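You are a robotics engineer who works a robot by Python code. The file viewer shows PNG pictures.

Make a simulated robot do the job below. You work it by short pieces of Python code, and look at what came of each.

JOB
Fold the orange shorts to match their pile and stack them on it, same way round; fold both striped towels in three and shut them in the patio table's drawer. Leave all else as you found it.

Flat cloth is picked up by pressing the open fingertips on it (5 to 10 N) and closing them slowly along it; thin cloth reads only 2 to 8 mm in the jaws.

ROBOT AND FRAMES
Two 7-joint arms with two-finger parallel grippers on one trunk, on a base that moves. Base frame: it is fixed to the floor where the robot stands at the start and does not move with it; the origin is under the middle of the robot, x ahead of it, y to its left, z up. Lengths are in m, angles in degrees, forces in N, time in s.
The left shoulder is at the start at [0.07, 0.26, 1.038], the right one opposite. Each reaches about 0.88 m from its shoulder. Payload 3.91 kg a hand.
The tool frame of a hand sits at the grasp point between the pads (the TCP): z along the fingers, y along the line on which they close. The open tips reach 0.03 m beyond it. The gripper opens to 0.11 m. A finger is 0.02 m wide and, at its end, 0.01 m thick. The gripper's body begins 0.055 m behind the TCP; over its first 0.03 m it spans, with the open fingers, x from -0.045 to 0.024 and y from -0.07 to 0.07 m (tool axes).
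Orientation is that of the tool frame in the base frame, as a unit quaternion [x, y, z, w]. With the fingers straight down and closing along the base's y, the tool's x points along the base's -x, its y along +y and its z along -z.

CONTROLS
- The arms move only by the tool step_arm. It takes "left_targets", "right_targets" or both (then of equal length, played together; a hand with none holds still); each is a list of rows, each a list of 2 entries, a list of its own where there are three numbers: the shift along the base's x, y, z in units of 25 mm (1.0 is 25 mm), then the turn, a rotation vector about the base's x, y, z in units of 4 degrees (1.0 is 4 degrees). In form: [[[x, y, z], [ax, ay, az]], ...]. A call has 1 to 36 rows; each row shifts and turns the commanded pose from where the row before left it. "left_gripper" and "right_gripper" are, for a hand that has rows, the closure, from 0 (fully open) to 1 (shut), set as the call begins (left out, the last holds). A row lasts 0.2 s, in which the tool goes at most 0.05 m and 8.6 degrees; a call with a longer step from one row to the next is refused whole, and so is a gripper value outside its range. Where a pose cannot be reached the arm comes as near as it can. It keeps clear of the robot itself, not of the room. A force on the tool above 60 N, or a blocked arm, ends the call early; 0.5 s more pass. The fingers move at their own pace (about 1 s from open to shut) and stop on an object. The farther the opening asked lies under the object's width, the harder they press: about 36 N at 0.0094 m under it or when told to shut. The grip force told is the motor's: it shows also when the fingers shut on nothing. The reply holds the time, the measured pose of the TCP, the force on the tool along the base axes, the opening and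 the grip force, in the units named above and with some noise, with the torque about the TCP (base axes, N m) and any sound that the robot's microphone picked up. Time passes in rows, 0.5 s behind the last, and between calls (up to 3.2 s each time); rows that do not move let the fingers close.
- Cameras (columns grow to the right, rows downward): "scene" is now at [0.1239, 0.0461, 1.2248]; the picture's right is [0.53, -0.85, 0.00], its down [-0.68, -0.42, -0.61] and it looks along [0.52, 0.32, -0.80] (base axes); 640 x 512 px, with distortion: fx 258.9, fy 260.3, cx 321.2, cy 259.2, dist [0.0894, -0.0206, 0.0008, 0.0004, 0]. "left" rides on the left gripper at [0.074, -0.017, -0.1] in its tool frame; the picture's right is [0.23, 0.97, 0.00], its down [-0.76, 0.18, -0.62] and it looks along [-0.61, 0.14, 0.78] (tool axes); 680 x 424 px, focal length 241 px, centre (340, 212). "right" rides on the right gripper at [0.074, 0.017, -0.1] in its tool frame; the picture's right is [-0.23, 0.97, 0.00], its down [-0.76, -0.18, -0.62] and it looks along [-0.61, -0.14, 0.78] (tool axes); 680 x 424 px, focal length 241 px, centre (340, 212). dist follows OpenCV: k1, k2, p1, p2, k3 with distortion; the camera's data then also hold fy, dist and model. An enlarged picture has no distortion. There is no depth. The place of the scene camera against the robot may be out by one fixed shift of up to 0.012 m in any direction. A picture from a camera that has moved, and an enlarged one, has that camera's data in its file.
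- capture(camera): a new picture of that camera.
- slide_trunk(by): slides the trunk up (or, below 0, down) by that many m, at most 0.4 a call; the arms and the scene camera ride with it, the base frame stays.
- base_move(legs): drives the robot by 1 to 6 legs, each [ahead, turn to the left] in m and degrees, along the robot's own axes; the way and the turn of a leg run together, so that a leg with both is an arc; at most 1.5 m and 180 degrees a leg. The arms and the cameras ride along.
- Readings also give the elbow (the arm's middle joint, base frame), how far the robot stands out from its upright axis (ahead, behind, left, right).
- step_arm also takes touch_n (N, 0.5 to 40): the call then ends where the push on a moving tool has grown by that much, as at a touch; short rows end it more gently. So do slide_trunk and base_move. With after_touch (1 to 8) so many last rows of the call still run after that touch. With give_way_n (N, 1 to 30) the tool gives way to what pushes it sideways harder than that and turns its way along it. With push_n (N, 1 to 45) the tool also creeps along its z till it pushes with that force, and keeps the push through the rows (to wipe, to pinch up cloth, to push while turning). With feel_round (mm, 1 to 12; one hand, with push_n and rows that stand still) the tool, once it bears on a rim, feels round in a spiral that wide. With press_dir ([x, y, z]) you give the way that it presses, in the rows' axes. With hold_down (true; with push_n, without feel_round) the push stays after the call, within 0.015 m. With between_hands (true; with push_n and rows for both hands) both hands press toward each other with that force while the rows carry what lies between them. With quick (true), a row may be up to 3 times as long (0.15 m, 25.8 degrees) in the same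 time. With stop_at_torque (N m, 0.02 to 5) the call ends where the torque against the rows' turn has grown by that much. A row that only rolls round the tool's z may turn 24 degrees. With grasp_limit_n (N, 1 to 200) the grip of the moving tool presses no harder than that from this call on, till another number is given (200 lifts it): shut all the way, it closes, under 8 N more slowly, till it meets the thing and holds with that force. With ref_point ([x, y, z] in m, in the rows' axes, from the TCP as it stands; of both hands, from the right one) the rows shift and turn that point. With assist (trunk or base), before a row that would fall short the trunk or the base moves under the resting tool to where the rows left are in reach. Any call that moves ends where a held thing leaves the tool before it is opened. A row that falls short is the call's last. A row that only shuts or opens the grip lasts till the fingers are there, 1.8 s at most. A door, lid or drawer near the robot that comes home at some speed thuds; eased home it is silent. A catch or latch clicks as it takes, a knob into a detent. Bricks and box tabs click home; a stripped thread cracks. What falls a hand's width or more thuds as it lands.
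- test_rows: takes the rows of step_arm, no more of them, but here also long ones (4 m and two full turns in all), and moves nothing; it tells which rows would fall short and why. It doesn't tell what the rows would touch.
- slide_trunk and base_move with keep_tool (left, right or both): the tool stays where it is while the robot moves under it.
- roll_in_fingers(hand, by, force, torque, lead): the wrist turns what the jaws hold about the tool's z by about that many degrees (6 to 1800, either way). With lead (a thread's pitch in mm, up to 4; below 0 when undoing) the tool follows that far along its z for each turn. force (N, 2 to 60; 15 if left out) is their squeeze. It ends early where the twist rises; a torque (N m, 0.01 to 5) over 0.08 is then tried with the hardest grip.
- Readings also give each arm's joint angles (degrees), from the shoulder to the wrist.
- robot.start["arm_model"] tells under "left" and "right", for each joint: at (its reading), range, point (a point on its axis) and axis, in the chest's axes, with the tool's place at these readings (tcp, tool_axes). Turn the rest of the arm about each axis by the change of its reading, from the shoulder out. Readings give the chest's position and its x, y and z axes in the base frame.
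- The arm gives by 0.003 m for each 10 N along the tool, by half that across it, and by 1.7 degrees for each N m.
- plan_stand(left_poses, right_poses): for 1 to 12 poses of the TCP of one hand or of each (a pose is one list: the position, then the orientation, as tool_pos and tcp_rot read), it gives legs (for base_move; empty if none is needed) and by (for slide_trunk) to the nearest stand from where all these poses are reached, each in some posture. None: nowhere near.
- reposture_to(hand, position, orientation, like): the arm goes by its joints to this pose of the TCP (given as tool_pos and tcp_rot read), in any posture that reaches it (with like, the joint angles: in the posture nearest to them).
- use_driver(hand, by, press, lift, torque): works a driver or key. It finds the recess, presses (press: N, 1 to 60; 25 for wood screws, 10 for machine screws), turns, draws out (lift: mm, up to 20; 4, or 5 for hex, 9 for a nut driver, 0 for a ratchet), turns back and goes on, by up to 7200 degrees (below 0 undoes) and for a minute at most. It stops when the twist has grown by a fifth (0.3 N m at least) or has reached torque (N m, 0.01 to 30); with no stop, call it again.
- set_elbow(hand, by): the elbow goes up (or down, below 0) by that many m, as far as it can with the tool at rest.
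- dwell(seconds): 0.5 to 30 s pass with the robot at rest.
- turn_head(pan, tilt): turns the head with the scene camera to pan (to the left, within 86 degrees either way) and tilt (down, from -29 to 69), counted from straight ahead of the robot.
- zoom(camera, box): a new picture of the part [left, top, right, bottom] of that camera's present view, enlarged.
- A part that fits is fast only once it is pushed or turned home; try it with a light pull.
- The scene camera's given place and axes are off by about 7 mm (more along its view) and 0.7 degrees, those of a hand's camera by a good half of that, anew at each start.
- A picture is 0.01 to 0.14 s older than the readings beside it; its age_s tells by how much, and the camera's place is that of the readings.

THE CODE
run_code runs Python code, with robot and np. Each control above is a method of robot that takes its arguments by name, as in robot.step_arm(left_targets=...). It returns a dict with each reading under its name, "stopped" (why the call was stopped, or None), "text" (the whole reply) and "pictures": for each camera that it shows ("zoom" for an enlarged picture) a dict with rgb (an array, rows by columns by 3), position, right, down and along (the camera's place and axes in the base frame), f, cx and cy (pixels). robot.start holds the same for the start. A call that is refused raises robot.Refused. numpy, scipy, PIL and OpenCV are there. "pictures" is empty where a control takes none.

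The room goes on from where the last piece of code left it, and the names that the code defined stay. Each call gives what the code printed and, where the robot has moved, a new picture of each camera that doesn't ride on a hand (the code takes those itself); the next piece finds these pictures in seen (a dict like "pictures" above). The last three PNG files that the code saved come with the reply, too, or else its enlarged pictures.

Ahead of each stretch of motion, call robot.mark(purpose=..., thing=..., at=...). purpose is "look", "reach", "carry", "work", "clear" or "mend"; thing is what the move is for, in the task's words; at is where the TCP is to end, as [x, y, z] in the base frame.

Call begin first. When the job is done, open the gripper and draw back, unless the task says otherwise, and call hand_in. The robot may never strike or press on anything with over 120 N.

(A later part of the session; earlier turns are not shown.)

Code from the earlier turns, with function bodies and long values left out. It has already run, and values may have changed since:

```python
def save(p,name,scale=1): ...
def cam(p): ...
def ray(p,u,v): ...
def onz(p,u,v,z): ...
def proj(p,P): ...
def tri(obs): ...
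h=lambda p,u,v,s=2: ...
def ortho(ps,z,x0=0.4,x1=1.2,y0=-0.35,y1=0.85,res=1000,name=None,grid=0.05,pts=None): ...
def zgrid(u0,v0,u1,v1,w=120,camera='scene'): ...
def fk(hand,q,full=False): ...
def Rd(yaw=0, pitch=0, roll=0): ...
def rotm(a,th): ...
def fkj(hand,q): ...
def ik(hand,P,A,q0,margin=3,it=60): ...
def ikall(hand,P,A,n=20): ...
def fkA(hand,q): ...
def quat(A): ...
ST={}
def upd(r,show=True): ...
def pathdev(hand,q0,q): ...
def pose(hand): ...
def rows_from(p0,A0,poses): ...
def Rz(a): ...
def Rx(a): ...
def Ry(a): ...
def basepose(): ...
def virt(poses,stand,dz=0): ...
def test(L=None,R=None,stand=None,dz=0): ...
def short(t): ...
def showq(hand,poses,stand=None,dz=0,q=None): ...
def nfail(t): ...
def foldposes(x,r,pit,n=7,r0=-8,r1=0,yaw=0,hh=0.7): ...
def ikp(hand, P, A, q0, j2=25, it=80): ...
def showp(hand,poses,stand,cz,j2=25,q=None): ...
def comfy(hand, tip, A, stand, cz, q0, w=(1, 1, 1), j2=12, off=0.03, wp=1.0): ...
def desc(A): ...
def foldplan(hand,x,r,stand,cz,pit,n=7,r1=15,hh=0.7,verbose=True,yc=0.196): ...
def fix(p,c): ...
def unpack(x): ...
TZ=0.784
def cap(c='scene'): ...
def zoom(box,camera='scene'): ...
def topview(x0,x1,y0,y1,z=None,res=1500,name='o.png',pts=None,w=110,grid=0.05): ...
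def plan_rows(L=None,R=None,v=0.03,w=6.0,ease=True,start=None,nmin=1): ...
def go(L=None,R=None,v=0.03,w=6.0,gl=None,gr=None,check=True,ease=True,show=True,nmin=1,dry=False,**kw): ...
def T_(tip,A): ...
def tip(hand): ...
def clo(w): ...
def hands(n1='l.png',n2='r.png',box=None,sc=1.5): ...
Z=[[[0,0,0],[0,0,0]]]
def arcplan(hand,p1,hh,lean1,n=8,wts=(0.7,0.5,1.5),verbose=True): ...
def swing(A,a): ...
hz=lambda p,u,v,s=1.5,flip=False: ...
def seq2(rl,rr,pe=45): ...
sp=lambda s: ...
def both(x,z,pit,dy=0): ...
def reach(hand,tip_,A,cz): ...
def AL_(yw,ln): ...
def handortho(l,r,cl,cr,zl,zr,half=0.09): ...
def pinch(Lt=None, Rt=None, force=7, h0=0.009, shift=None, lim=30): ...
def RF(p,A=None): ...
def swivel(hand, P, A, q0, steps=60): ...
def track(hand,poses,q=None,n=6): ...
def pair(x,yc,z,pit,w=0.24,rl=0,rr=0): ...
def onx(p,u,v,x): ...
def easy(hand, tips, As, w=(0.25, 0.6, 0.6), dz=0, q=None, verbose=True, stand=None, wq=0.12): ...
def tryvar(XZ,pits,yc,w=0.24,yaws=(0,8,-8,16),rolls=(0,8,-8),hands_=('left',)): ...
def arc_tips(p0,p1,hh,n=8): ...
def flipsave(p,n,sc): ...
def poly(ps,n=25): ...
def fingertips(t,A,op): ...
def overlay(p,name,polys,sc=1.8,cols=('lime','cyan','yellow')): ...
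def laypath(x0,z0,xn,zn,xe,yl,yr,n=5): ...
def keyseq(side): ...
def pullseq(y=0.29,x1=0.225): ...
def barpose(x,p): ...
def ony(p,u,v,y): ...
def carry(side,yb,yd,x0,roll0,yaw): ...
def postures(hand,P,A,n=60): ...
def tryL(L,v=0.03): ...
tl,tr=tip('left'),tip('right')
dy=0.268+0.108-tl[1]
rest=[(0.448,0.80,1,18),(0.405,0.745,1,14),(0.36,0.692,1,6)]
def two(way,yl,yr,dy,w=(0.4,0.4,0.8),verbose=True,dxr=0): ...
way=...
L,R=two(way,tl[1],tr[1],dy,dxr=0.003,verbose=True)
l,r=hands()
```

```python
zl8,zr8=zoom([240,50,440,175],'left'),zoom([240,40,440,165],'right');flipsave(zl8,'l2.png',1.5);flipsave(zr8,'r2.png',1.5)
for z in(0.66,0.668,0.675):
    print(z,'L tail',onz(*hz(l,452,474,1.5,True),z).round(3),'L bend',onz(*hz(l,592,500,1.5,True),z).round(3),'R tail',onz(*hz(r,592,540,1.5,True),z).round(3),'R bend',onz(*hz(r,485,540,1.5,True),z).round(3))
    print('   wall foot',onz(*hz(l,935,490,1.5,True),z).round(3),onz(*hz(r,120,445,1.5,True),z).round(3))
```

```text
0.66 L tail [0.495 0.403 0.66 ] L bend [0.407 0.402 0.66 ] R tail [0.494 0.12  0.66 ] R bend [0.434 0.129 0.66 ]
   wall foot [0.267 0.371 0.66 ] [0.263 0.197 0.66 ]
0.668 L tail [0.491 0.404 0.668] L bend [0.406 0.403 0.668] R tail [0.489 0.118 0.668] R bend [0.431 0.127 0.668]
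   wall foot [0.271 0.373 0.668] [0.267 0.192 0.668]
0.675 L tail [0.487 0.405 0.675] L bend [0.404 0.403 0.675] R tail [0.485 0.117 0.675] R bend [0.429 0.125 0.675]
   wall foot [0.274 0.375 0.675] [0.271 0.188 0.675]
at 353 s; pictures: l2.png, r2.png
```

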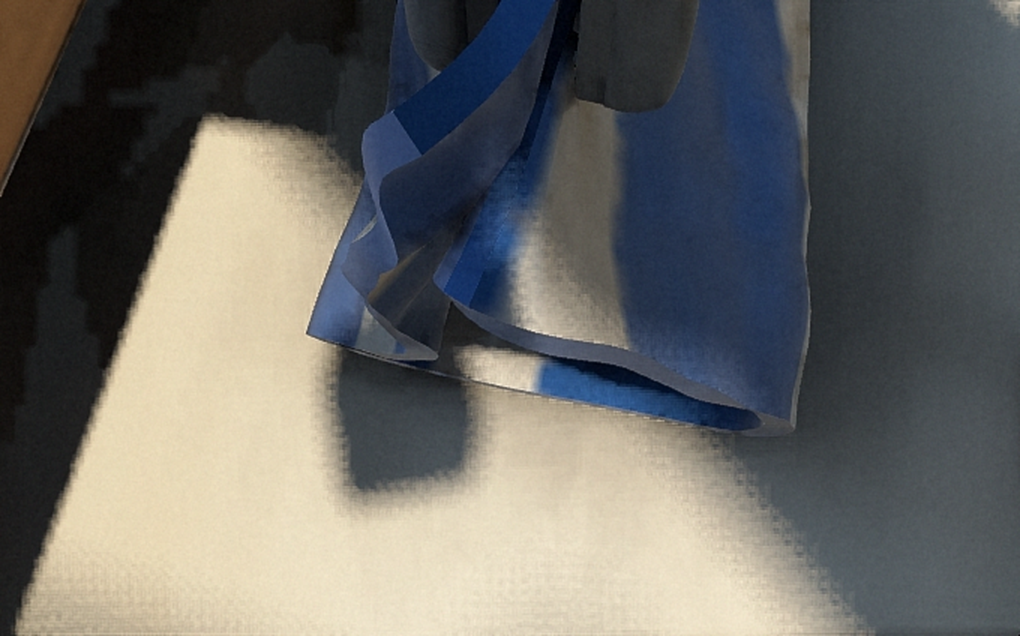

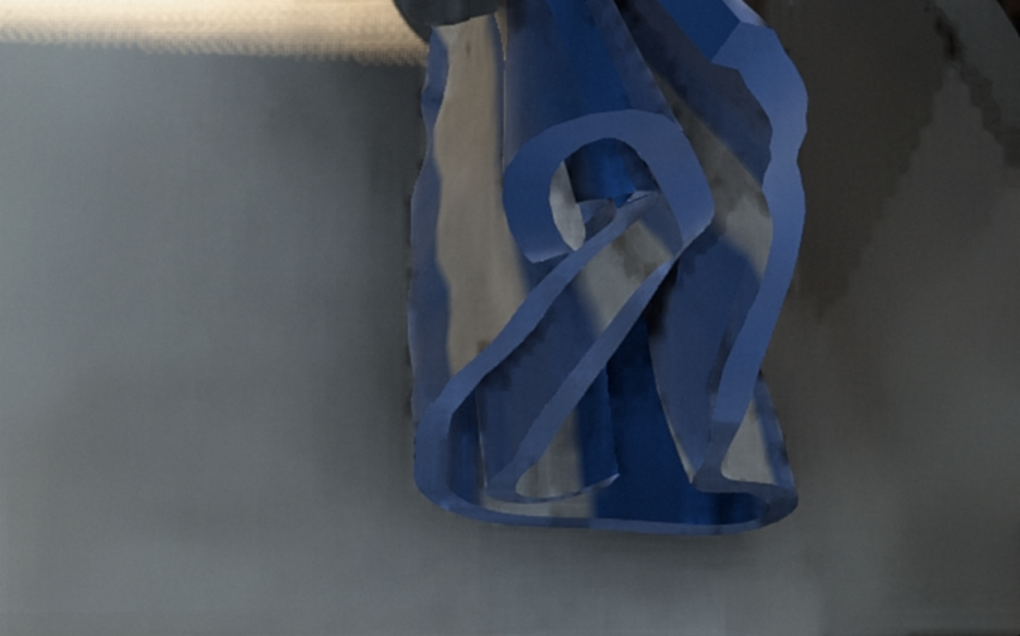

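```python
way=[(0.395,0.727,1,14),(0.37,0.703,1,11),(0.352,0.688,1,8)]
L,R=two(way,tl[1],tr[1],dy,dxr=0.008,verbose=True)
go(L,R,v=0.014)
zl8,zr8=zoom([190,50,490,237],'left'),zoom([190,50,490,237],'right');flipsave(zl8,'l2.png',1.5);flipsave(zr8,'r2.png',1.5)
zd=zoom([150,360,330,500]);save(zd,'z1.png',1.7)
```

```text
l [0.395 0.376 0.727] [-24.  23. -27. 114.  29. -73. -77.] 0.0 lean x  15 y   7 yaw  -90 ytilt  15 [0.08 0.5  1.  ]
   l [0.37  0.376 0.703] [-28.  19. -22. 111.  22. -71. -75.] 0.0 lean x  12 y   7 yaw  -90 ytilt  12 [0.06 0.48 1.  ]
   l [0.352 0.376 0.688] [-30.  16. -16. 109.  14. -70. -75.] 0.0 lean x   9 y   6 yaw  -90 ytilt  10 [0.05 0.47 1.  ]
   r [0.403 0.159 0.727] [  43.   -4. -104.   84.  -53.  -57.   64.] 0.0 lean x  14 y   9 yaw   90 ytilt -14 [ 0.38 -0.13  1.06]
   r [0.378 0.159 0.703] [ 35.  -4. -98.  79. -52. -61.  54.] 0.0 lean x  12 y   6 yaw   90 ytilt -12 [ 0.35 -0.13  1.03]
   r [0.36  0.159 0.688] [ 30.  -3. -94.  77. -51. -63.  48.] 0.0 lean x   9 y   5 yaw   90 ytilt  -9 [ 0.32 -0.13  1.01]
t=355.4 stop=None
 L [0.3466, 0.3729, 0.7169] F=[-0.7, -0.1, 0.1] op=0.0065 gf=17.7 q=[-30, 16, -16, 109, 14, -70, -74]
 R [0.3553, 0.1564, 0.7173] F=[-0.1, 0.4, -0.3] op=0.0101 gf=19.5 q=[45, -12, -118, 76, -53, -47, 76]
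  left joints allow a turn about the tool's z of: [250.0, -70.0] | right joints allow a turn about the tool's z of: [230.0, -40.0] | stops so far: 3
at 356 s; pictures: scene, l2.png, r2.png, z1.png
```

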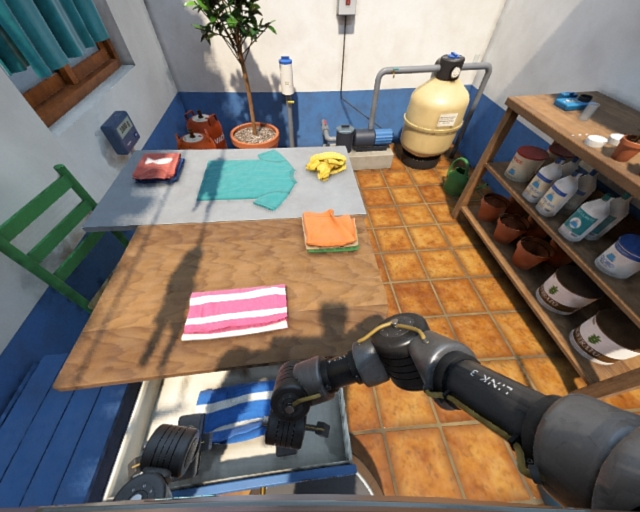

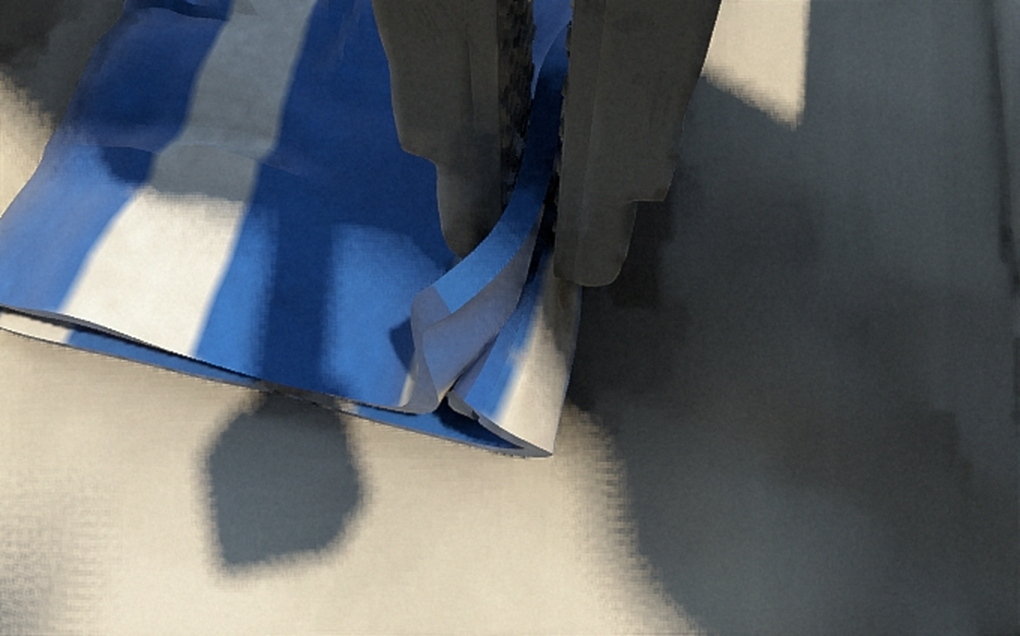

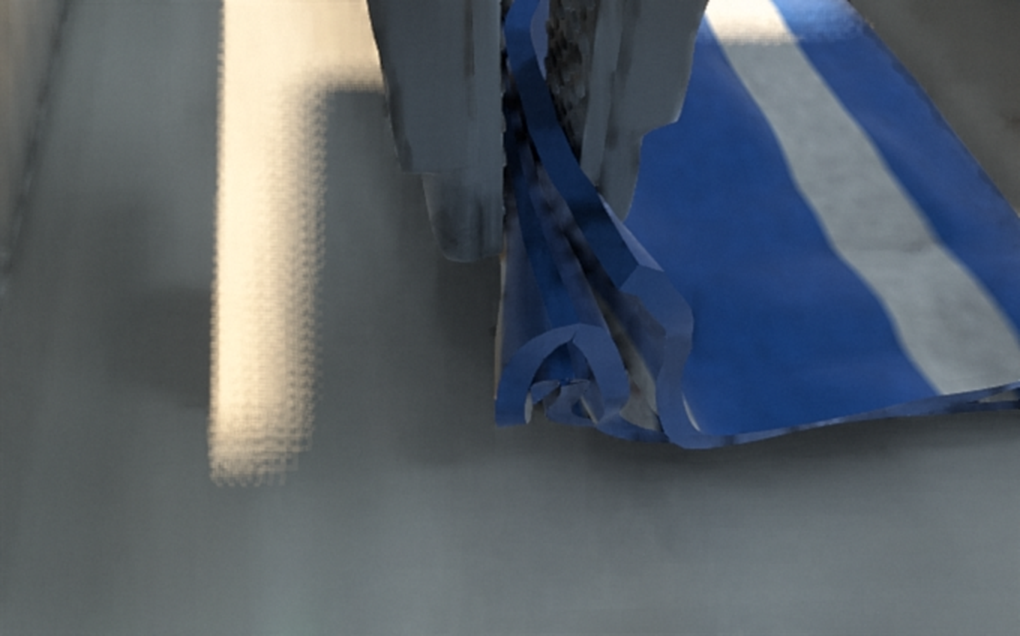

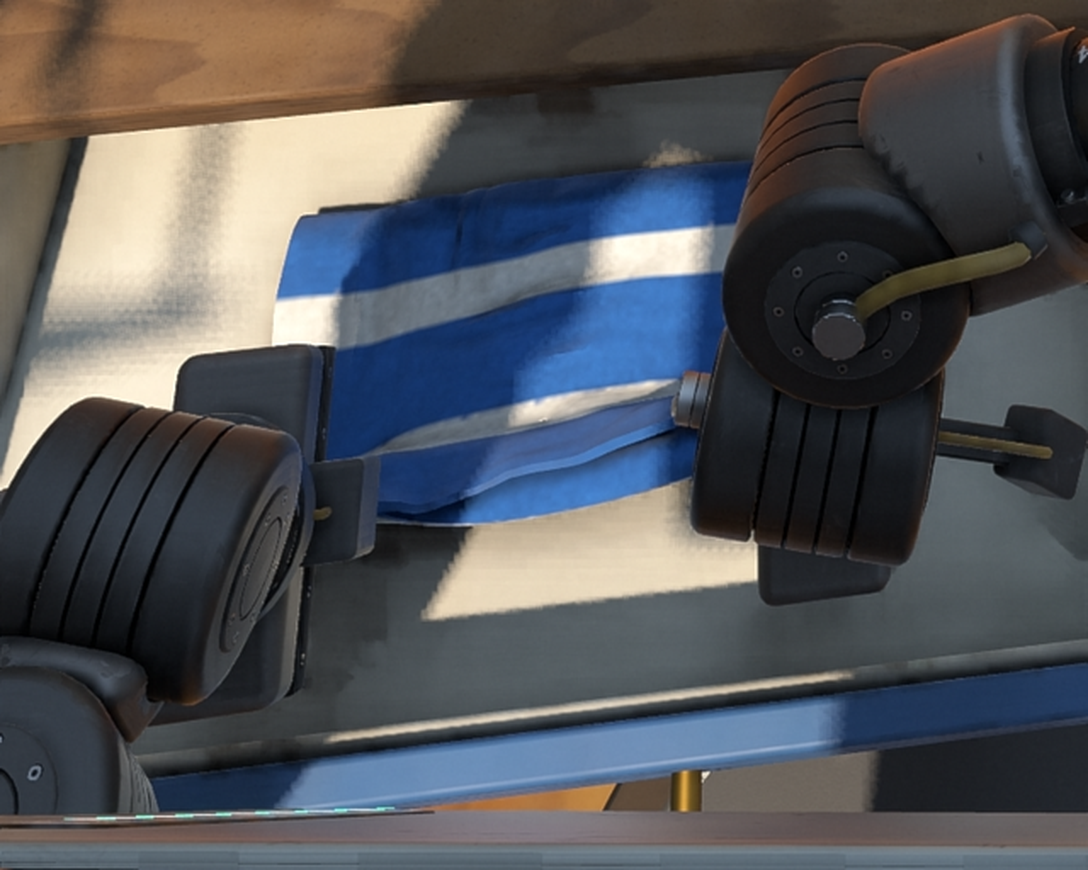

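```python
robot.mark(purpose='clear',thing='blue striped towel',at=[0.33,0.376,0.76])
tl2,tr2=tip('left'),tip('right')
go([T_(tl2+[0,0,0.003],Rd(-90,4,4))],[T_(tr2+[0,0,0.003],Rd(90,4,4))],gl=clo(0.055),gr=clo(0.055),nmin=4)
zl8,zr8=zoom([190,50,490,237],'left'),zoom([190,50,490,237],'right');flipsave(zl8,'l2.png',1.5);flipsave(zr8,'r2.png',1.5)
zd=zoom([150,360,330,500]);save(zd,'z1.png',1.7)
```

```text
t=356.6 stop=None
 L [0.35, 0.3739, 0.7201] F=[-0.6, 0.1, -0.1] op=0.0554 gf=0.1 q=[-29, 7, -2, 109, -1, -77, -77]
 R [0.3582, 0.1564, 0.7209] F=[-0.4, -0.2, -0.3] op=0.0554 gf=0.0 q=[45, -12, -114, 73, -58, -41, 76]
  left joints allow a turn about the tool's z of: [240.0, -90.0] | right joints allow a turn about the tool's z of: [220.0, -60.0] | stops so far: 3
at 357 s; pictures: scene, l2.png, r2.png, z1.png
```

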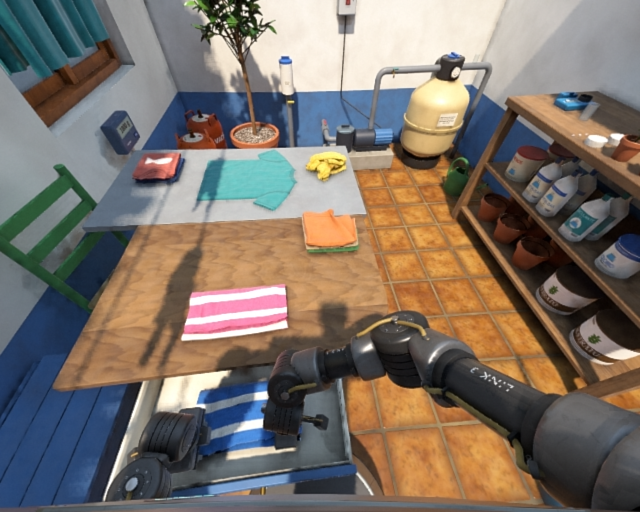

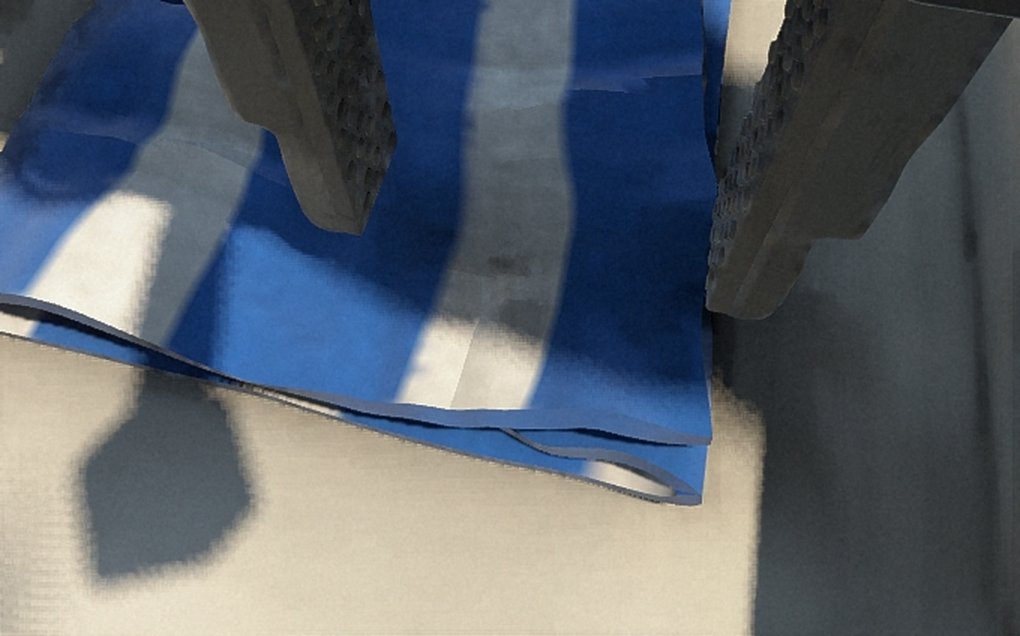

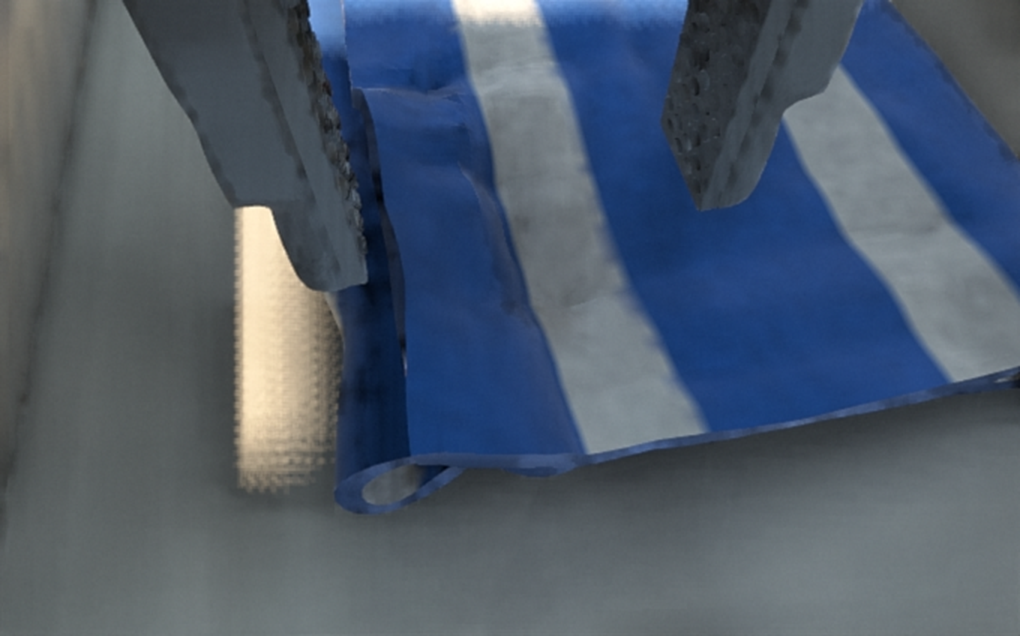

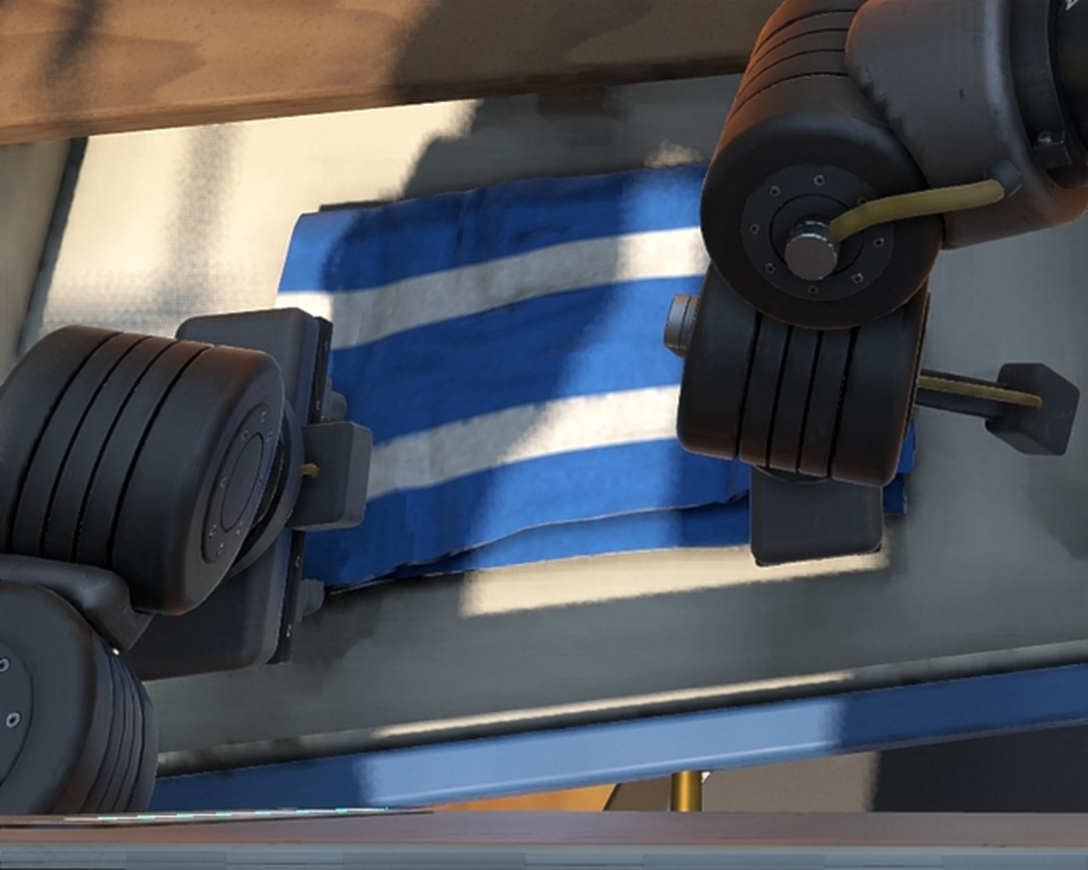

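```python
pPL=np.array([0.598,0.403,TZ]);pPR=np.array([0.605,0.187,TZ])
APL=Rd(-90,3,0);APR=Rd(90,3,14)
L=easy('left',[[0.352,0.377,0.74],[0.375,0.38,0.80],[0.45,0.39,0.84],[0.54,0.40,0.845]],[Rd(-90,3,2),Rd(-90,3),Rd(-90,4),Rd(-90,4)],verbose=False)+[T_(pPL+[0,0,0.04],APL)]
R=easy('right',[[0.36,0.159,0.74],[0.382,0.162,0.80],[0.457,0.172,0.84],[0.547,0.183,0.845]],[Rd(90,3,5),Rd(90,3,8),Rd(90,4,10),Rd(90,4,12)],verbose=False)+[T_(pPR+[0,0,0.04],APR)]
t=go(L+[T_(pPL-[0,0,0.003],APL)],R+[T_(pPR-[0,0,0.003],APR)],dry=True)
if 'every row' in t:
    robot.mark(purpose='reach',thing='pink striped towel',at=(pPL+[0,0,0.03]).round(3).tolist())
    go(L,R,v=0.03,gl=clo(0.056),gr=clo(0.062))
    zl7,zr7=zoom([200,60,480,235],'left'),zoom([200,60,480,235],'right')
    overlay(zl7,'l2.png',[fingertips(pPL+[0,0,0.008],APL,0.056)],1.5);overlay(zr7,'r2.png',[fingertips(pPR+[0,0,0.008],APR,0.062)],1.5)
    topview(0.25,0.55,0.0,0.54,res=2000,z=0.68,grid=0.02);
```

```text
16 rows: every row is in reach
t=360.7 stop=None
 L [0.5959, 0.403, 0.8533] F=[-0.4, -0.1, 0.1] op=0.0554 gf=0.0 q=[10, 2, 13, 99, 2, -106, -98]
 R [0.6034, 0.1801, 0.853] F=[-0.6, 0.1, -0.2] op=0.0625 gf=0.1 q=[66, -16, -99, 47, -59, -10, 53]
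  left joints allow a turn about the tool's z of: [110.0, -60.0] | right joints allow a turn about the tool's z of: [150.0, -260.0] | stops so far: 3
at 361 s; pictures: scene, l2.png, r2.png, o.png
```

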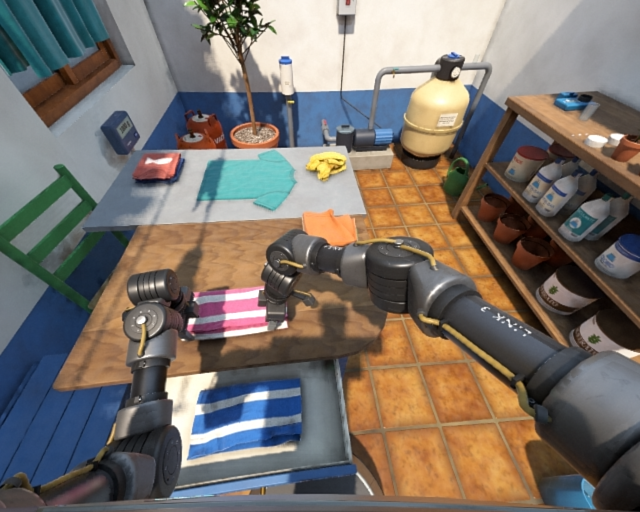

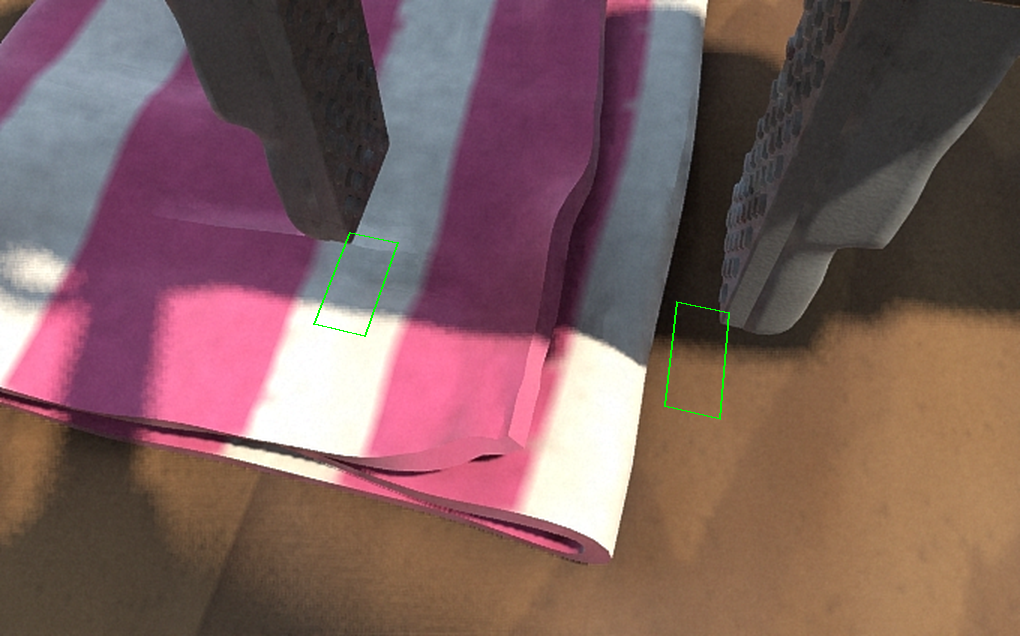

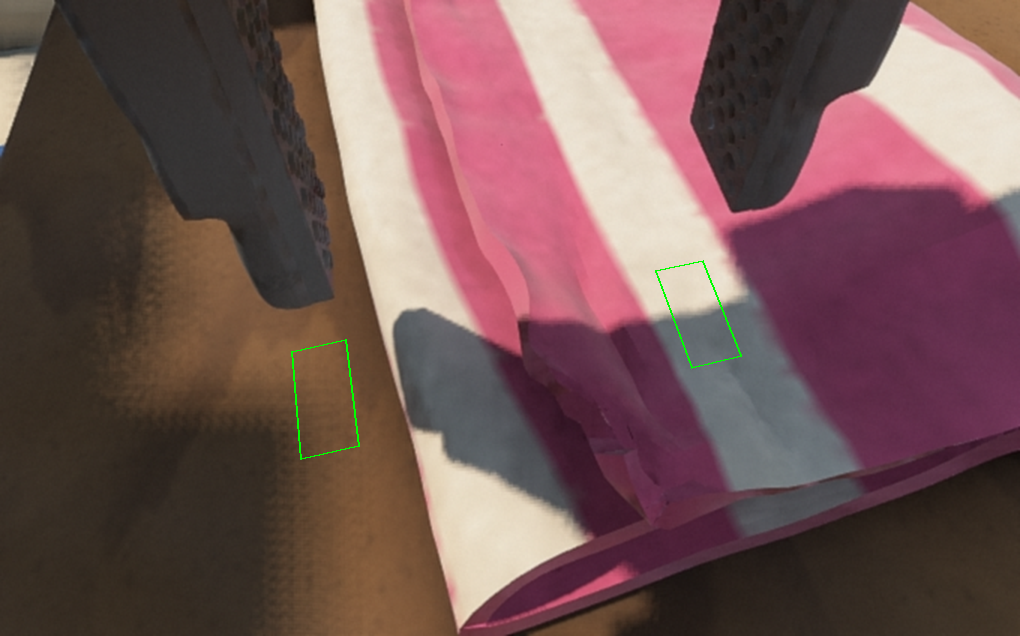

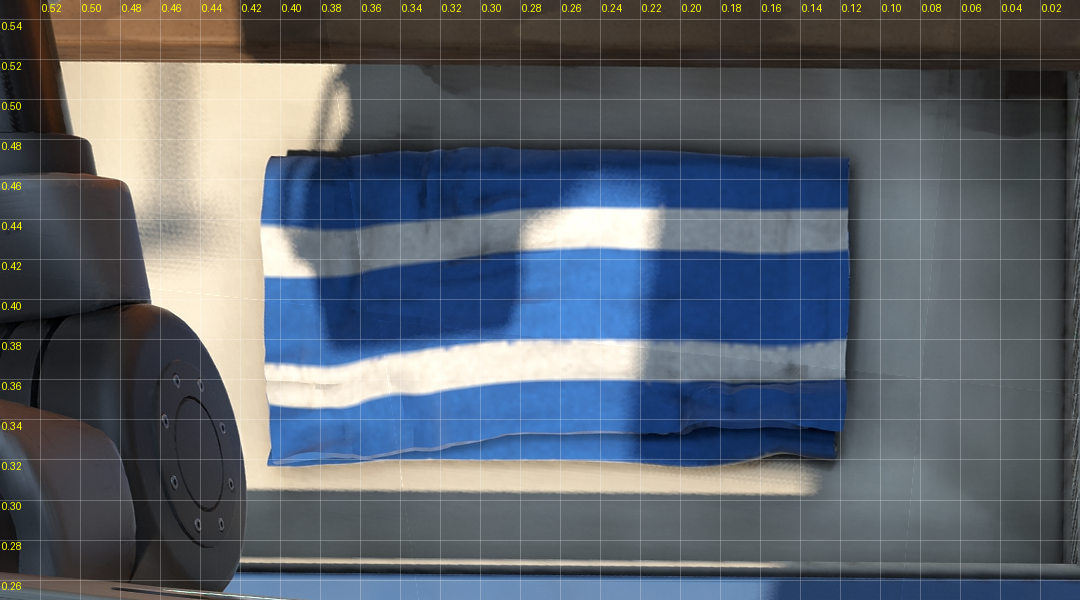

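```python
pPL=np.array([0.600,0.403,TZ]);pPR=np.array([0.6045,0.186,TZ])
go([T_(pPL+[0,0,0.008],APL)],[T_(pPR+[0,0,0.009],APR)],v=0.01,show=False);print(ST['left_force'],ST['right_force'])
upd(robot.step_arm(left_targets=Z*5,right_targets=Z*5,push_n=8,press_dir=[0,0,-1]),False);print(tip('left'),ST['left_force'],tip('right'),ST['right_force'])
if min(ST['left_force'][2],ST['right_force'][2])>4.5:
    upd(robot.step_arm(left_targets=Z*7,right_targets=Z*7,left_gripper=1,right_gripper=1,grasp_limit_n=20,push_n=8,press_dir=[0,0,-1]))
za,zb_=zoom([200,60,480,235],'left'),zoom([200,60,480,235],'right');flipsave(za,'l2.png',1.3);flipsave(zb_,'r2.png',1.3)
```

```text
[-0.8, 0.3, 0.7] [-0.5, 0.2, 0.4]
[0.6    0.4031 0.7875] [-1.2, 0.2, 6.1] [0.6047 0.1864 0.7875] [-0.7, -1.2, 6.4]
t=368.0 stop=None
 L [0.5988, 0.4022, 0.8195] F=[0.8, 0.1, 8.6] op=0.0095 gf=17.8 q=[9, 2, 13, 94, 1, -100, -98]
 R [0.6032, 0.1788, 0.819] F=[1.5, 0.0, 6.5] op=0.0106 gf=17.5 q=[62, -18, -102, 38, -55, -7, 47]
  left joints allow a turn about the tool's z of: [130.0, -90.0] | right joints allow a turn about the tool's z of: [160.0, -250.0] | stops so far: 3
at 368 s; pictures: scene, l2.png, r2.png
```

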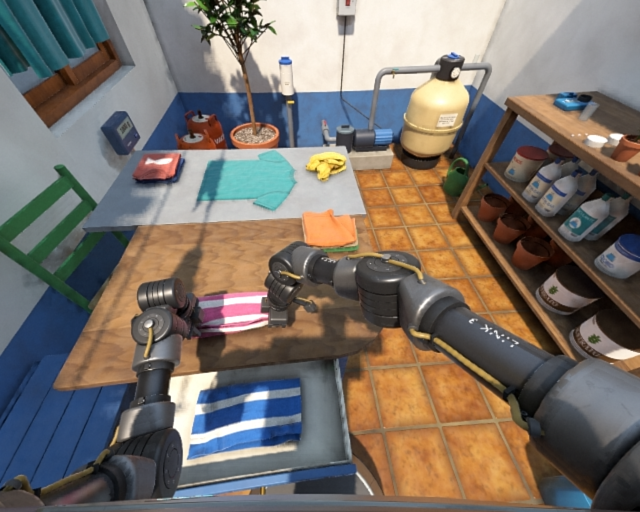

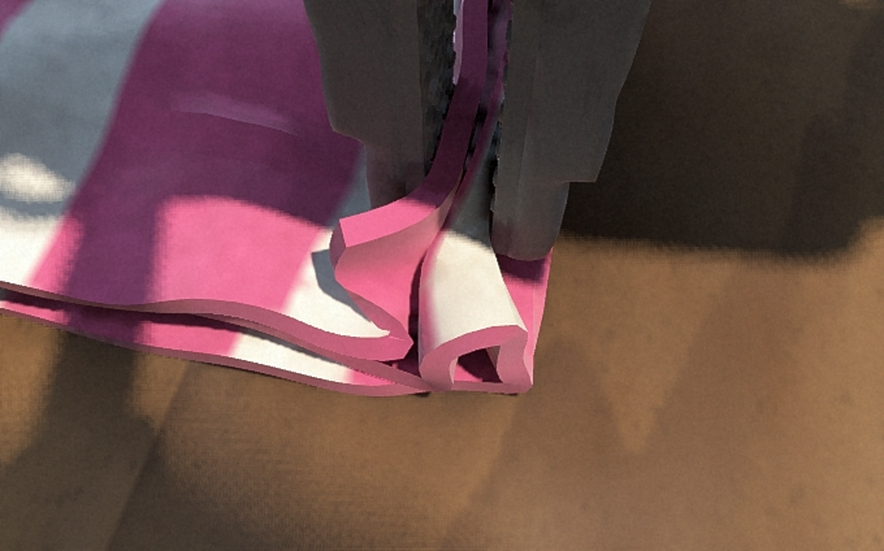

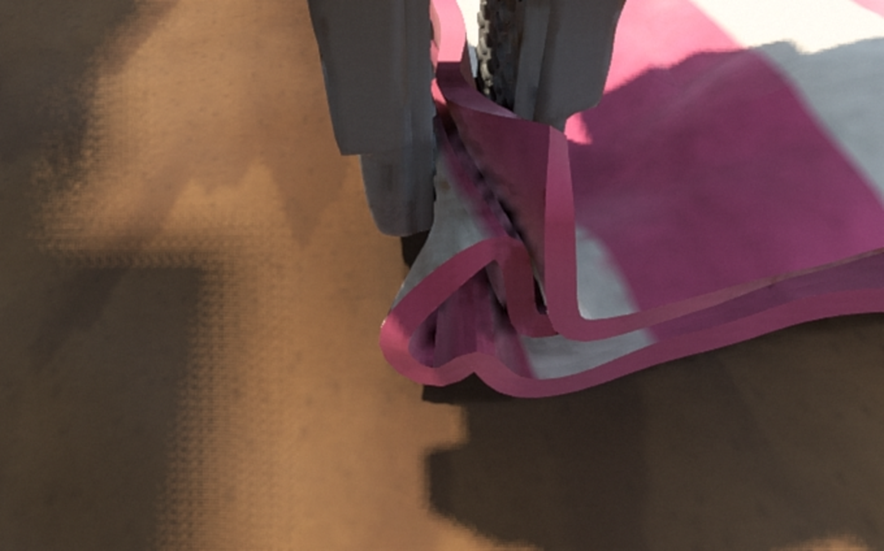

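```python
tl,tr=tip('left'),tip('right');print(tl,tr);dy=0.2635+0.108-tl[1]
way=[(0.606,0.83,0,9),(0.605,0.885,0.1,19),(0.57,0.932,0.4,24),(0.505,0.935,0.8,23),(0.476,0.905,1,21),(0.472,0.86,1,20)]
L,R=two(way,tl[1],tr[1],dy,dxr=0.003,verbose=True)
robot.mark(purpose='carry',thing='pink striped towel',at=[0.35,0.372,0.735])
go(L,R,v=0.022)
print(ST['left_elbow'],tip('left'),tip('right'))
l,r=hands()
```

```text
[0.6006 0.4023 0.7896] [0.6048 0.1863 0.79  ]
   l [0.606 0.402 0.83 ] [   8.    1.   14.  102.    1. -101.  -98.] 0.0 lean x  10 y   0 yaw  -90 ytilt  10 [0.27 0.36 0.97]
   l [0.605 0.399 0.885] [   5.   -0.   15.  115.    2. -101. -100.] 0.0 lean x  19 y   1 yaw  -90 ytilt  19 [0.25 0.35 0.96]
   l [0.57  0.39  0.932] [  -1.   -3.   14.  130.    2. -101. -100.] 0.0 lean x  27 y   1 yaw  -90 ytilt  27 [0.21 0.34 0.96]
   l [0.505 0.378 0.935] [ -10.   -3.   11.  140.    3. -103.  -98.] 0.0 lean x  27 y   1 yaw  -90 ytilt  27 [0.15 0.34 0.96]
   l [0.476 0.372 0.905] [ -14.   -3.   10.  138.    4. -102.  -97.] 0.0 lean x  22 y   0 yaw  -90 ytilt  22 [0.12 0.35 0.96]
   l [0.472 0.372 0.86 ] [-17.  -3.   9. 132.   5. -96. -98.] 0.0 lean x  19 y   0 yaw  -90 ytilt  19 [0.11 0.35 0.97]
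   r [0.609 0.186 0.83 ] [ 59.  -5. -91.  66. -50. -29.  47.] 0.0 lean x  14 y  20 yaw   89 ytilt -15 [ 0.46 -0.13  1.15]
   r [0.608 0.183 0.885] [ 61.  -4. -86.  78. -59. -43.  54.] 0.0 lean x  22 y  16 yaw   90 ytilt -22 [ 0.46 -0.14  1.16]
   r [0.573 0.174 0.932] [ 69.  -4. -92.  93. -68. -43.  74.] 0.0 lean x  23 y  16 yaw   90 ytilt -24 [ 0.48 -0.15  1.2 ]
   r [0.508 0.162 0.935] [  75.   -4. -101.  105.  -68.  -38.   92.] 0.0 lean x  18 y  17 yaw   91 ytilt -19 [ 0.49 -0.15  1.24]
   r [0.479 0.155 0.905] [  72.   -4. -104.  106.  -68.  -40.   94.] 0.0 lean x  16 y  16 yaw   91 ytilt -17 [ 0.49 -0.15  1.21]
   r [0.475 0.155 0.86 ] [  63.   -4. -103.  100.  -68.  -47.   86.] 0.0 lean x  18 y  14 yaw   90 ytilt -18 [ 0.47 -0.14  1.16]
t=372.6 stop=None
 L [0.462, 0.3719, 0.8855] F=[-1.1, 0.0, 0.5] op=0.0079 gf=20.4 q=[-16, -6, 13, 132, -1, -96, -97]
 R [0.466, 0.1483, 0.8846] F=[-0.3, 0.3, -0.5] op=0.0094 gf=21.0 q=[66, -5, -107, 100, -65, -45, 89]
  left joints allow a turn about the tool's z of: [70.0, -270.0] | right joints allow a turn about the tool's z of: [90.0, -280.0] | stops so far: 3
[0.109, 0.328, 0.967] [0.4716 0.372  0.8571] [0.4749 0.1554 0.8569]
at 373 s; pictures: scene, l.png, r.png
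```

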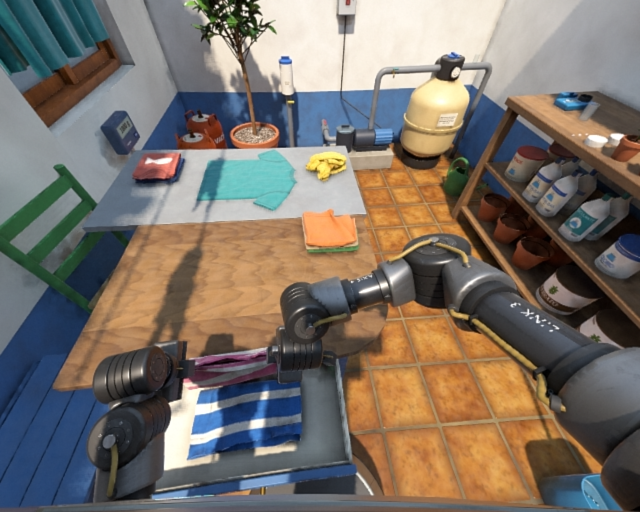

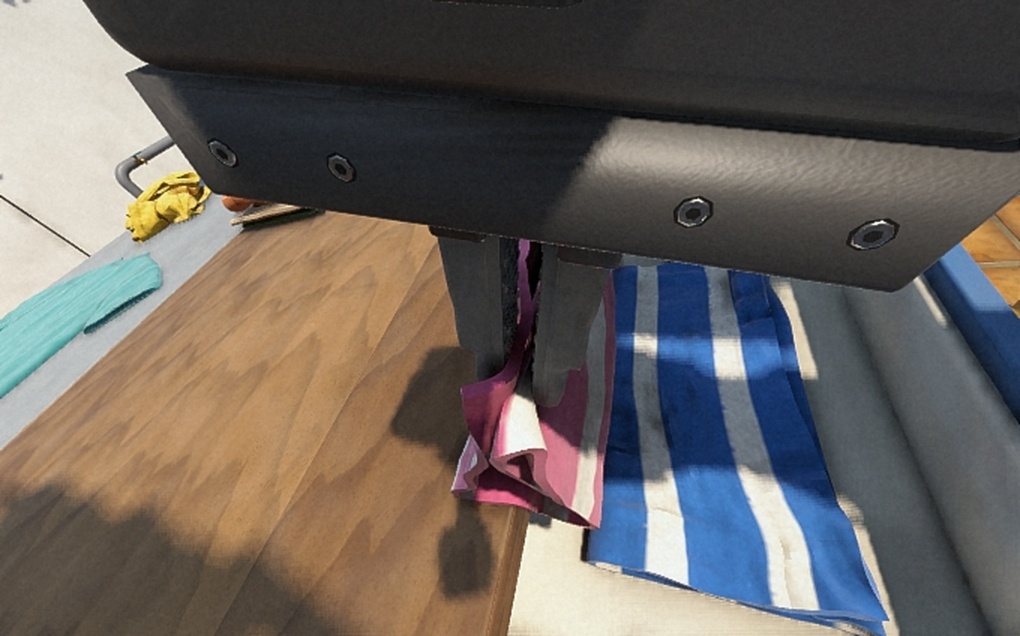

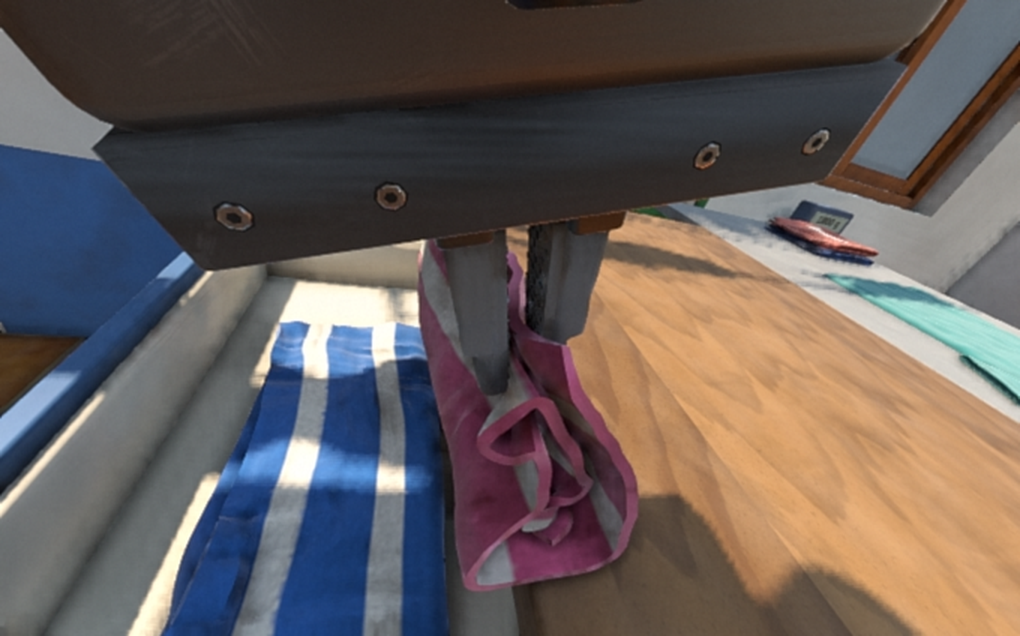

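```python
zl8,zr8=zoom([250,50,430,190],'left'),zoom([230,10,430,210],'right');flipsave(zl8,'l2.png',1.5);flipsave(zr8,'r2.png',1.5)
zd=zoom([170,330,310,420]);save(zd,'z1.png',1.7)
```

```text
at 373 s; pictures: l2.png, r2.png, z1.png
```

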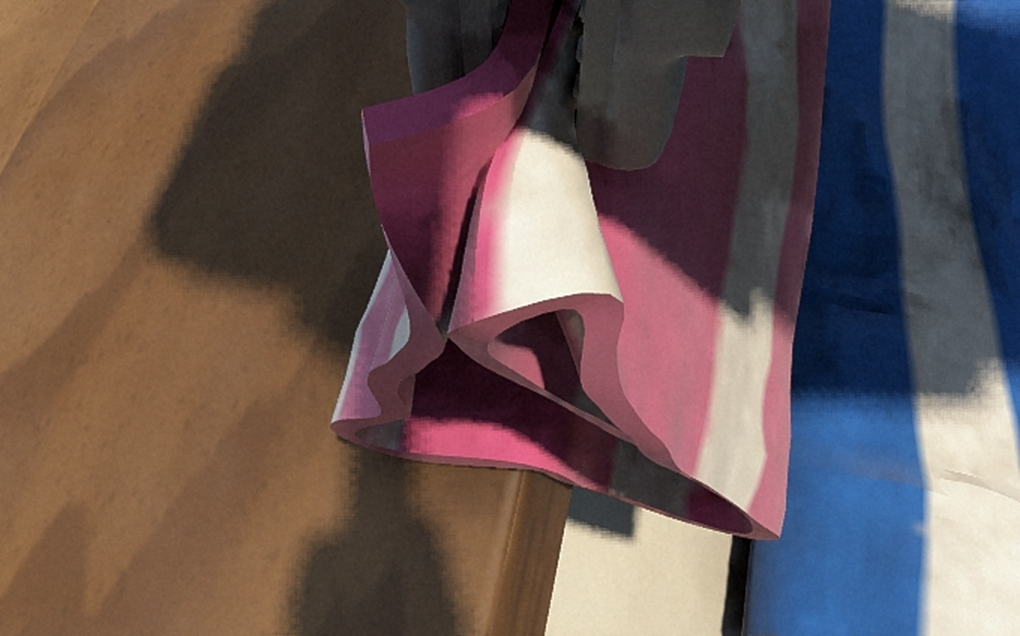

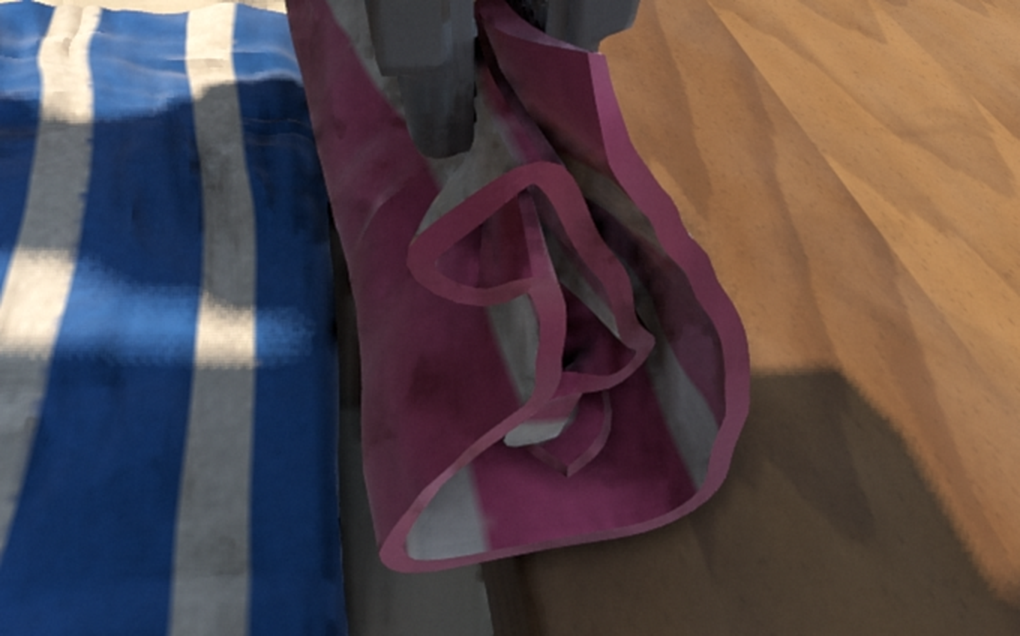

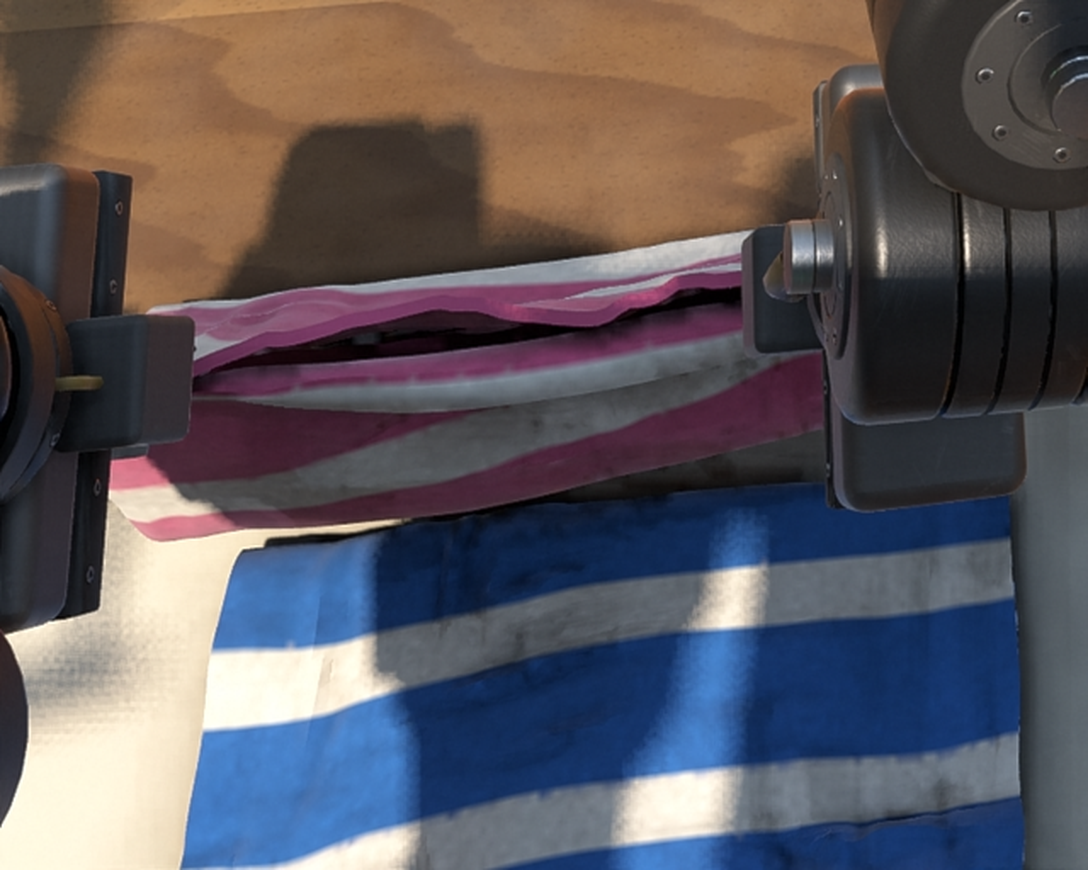

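```python
way=[(0.458,0.885,1,20),(0.447,0.908,1,20),(0.452,0.875,1,20),(0.468,0.835,1,20)]
L,R=two(way,tl[1],tr[1],dy,dxr=0.0,verbose=False)
go(L,R,v=0.016)
print(ST['left_elbow'],tip('left'),tip('right'))
zl8,zr8=zoom([230,30,450,190],'left'),zoom([230,10,430,210],'right');flipsave(zl8,'l2.png',1.5);flipsave(zr8,'r2.png',1.5)
zd=zoom([170,330,310,420]);save(zd,'z1.png',1.7)
```

```text
t=375.3 stop=None
 L [0.4582, 0.3713, 0.8634] F=[-0.7, 0.0, 0.3] op=0.0079 gf=20.2 q=[-18, -6, 12, 129, 0, -91, -98]
 R [0.459, 0.1484, 0.8625] F=[-0.3, 0.4, -0.6] op=0.0094 gf=21.2 q=[64, -6, -109, 98, -63, -48, 87]
  left joints allow a turn about the tool's z of: [70.0, -270.0] | right joints allow a turn about the tool's z of: [110.0, -280.0] | stops so far: 3
[0.098, 0.33, 0.968] [0.4677 0.3715 0.8349] [0.4685 0.155  0.8348]
at 376 s; pictures: scene, l2.png, r2.png, z1.png
```

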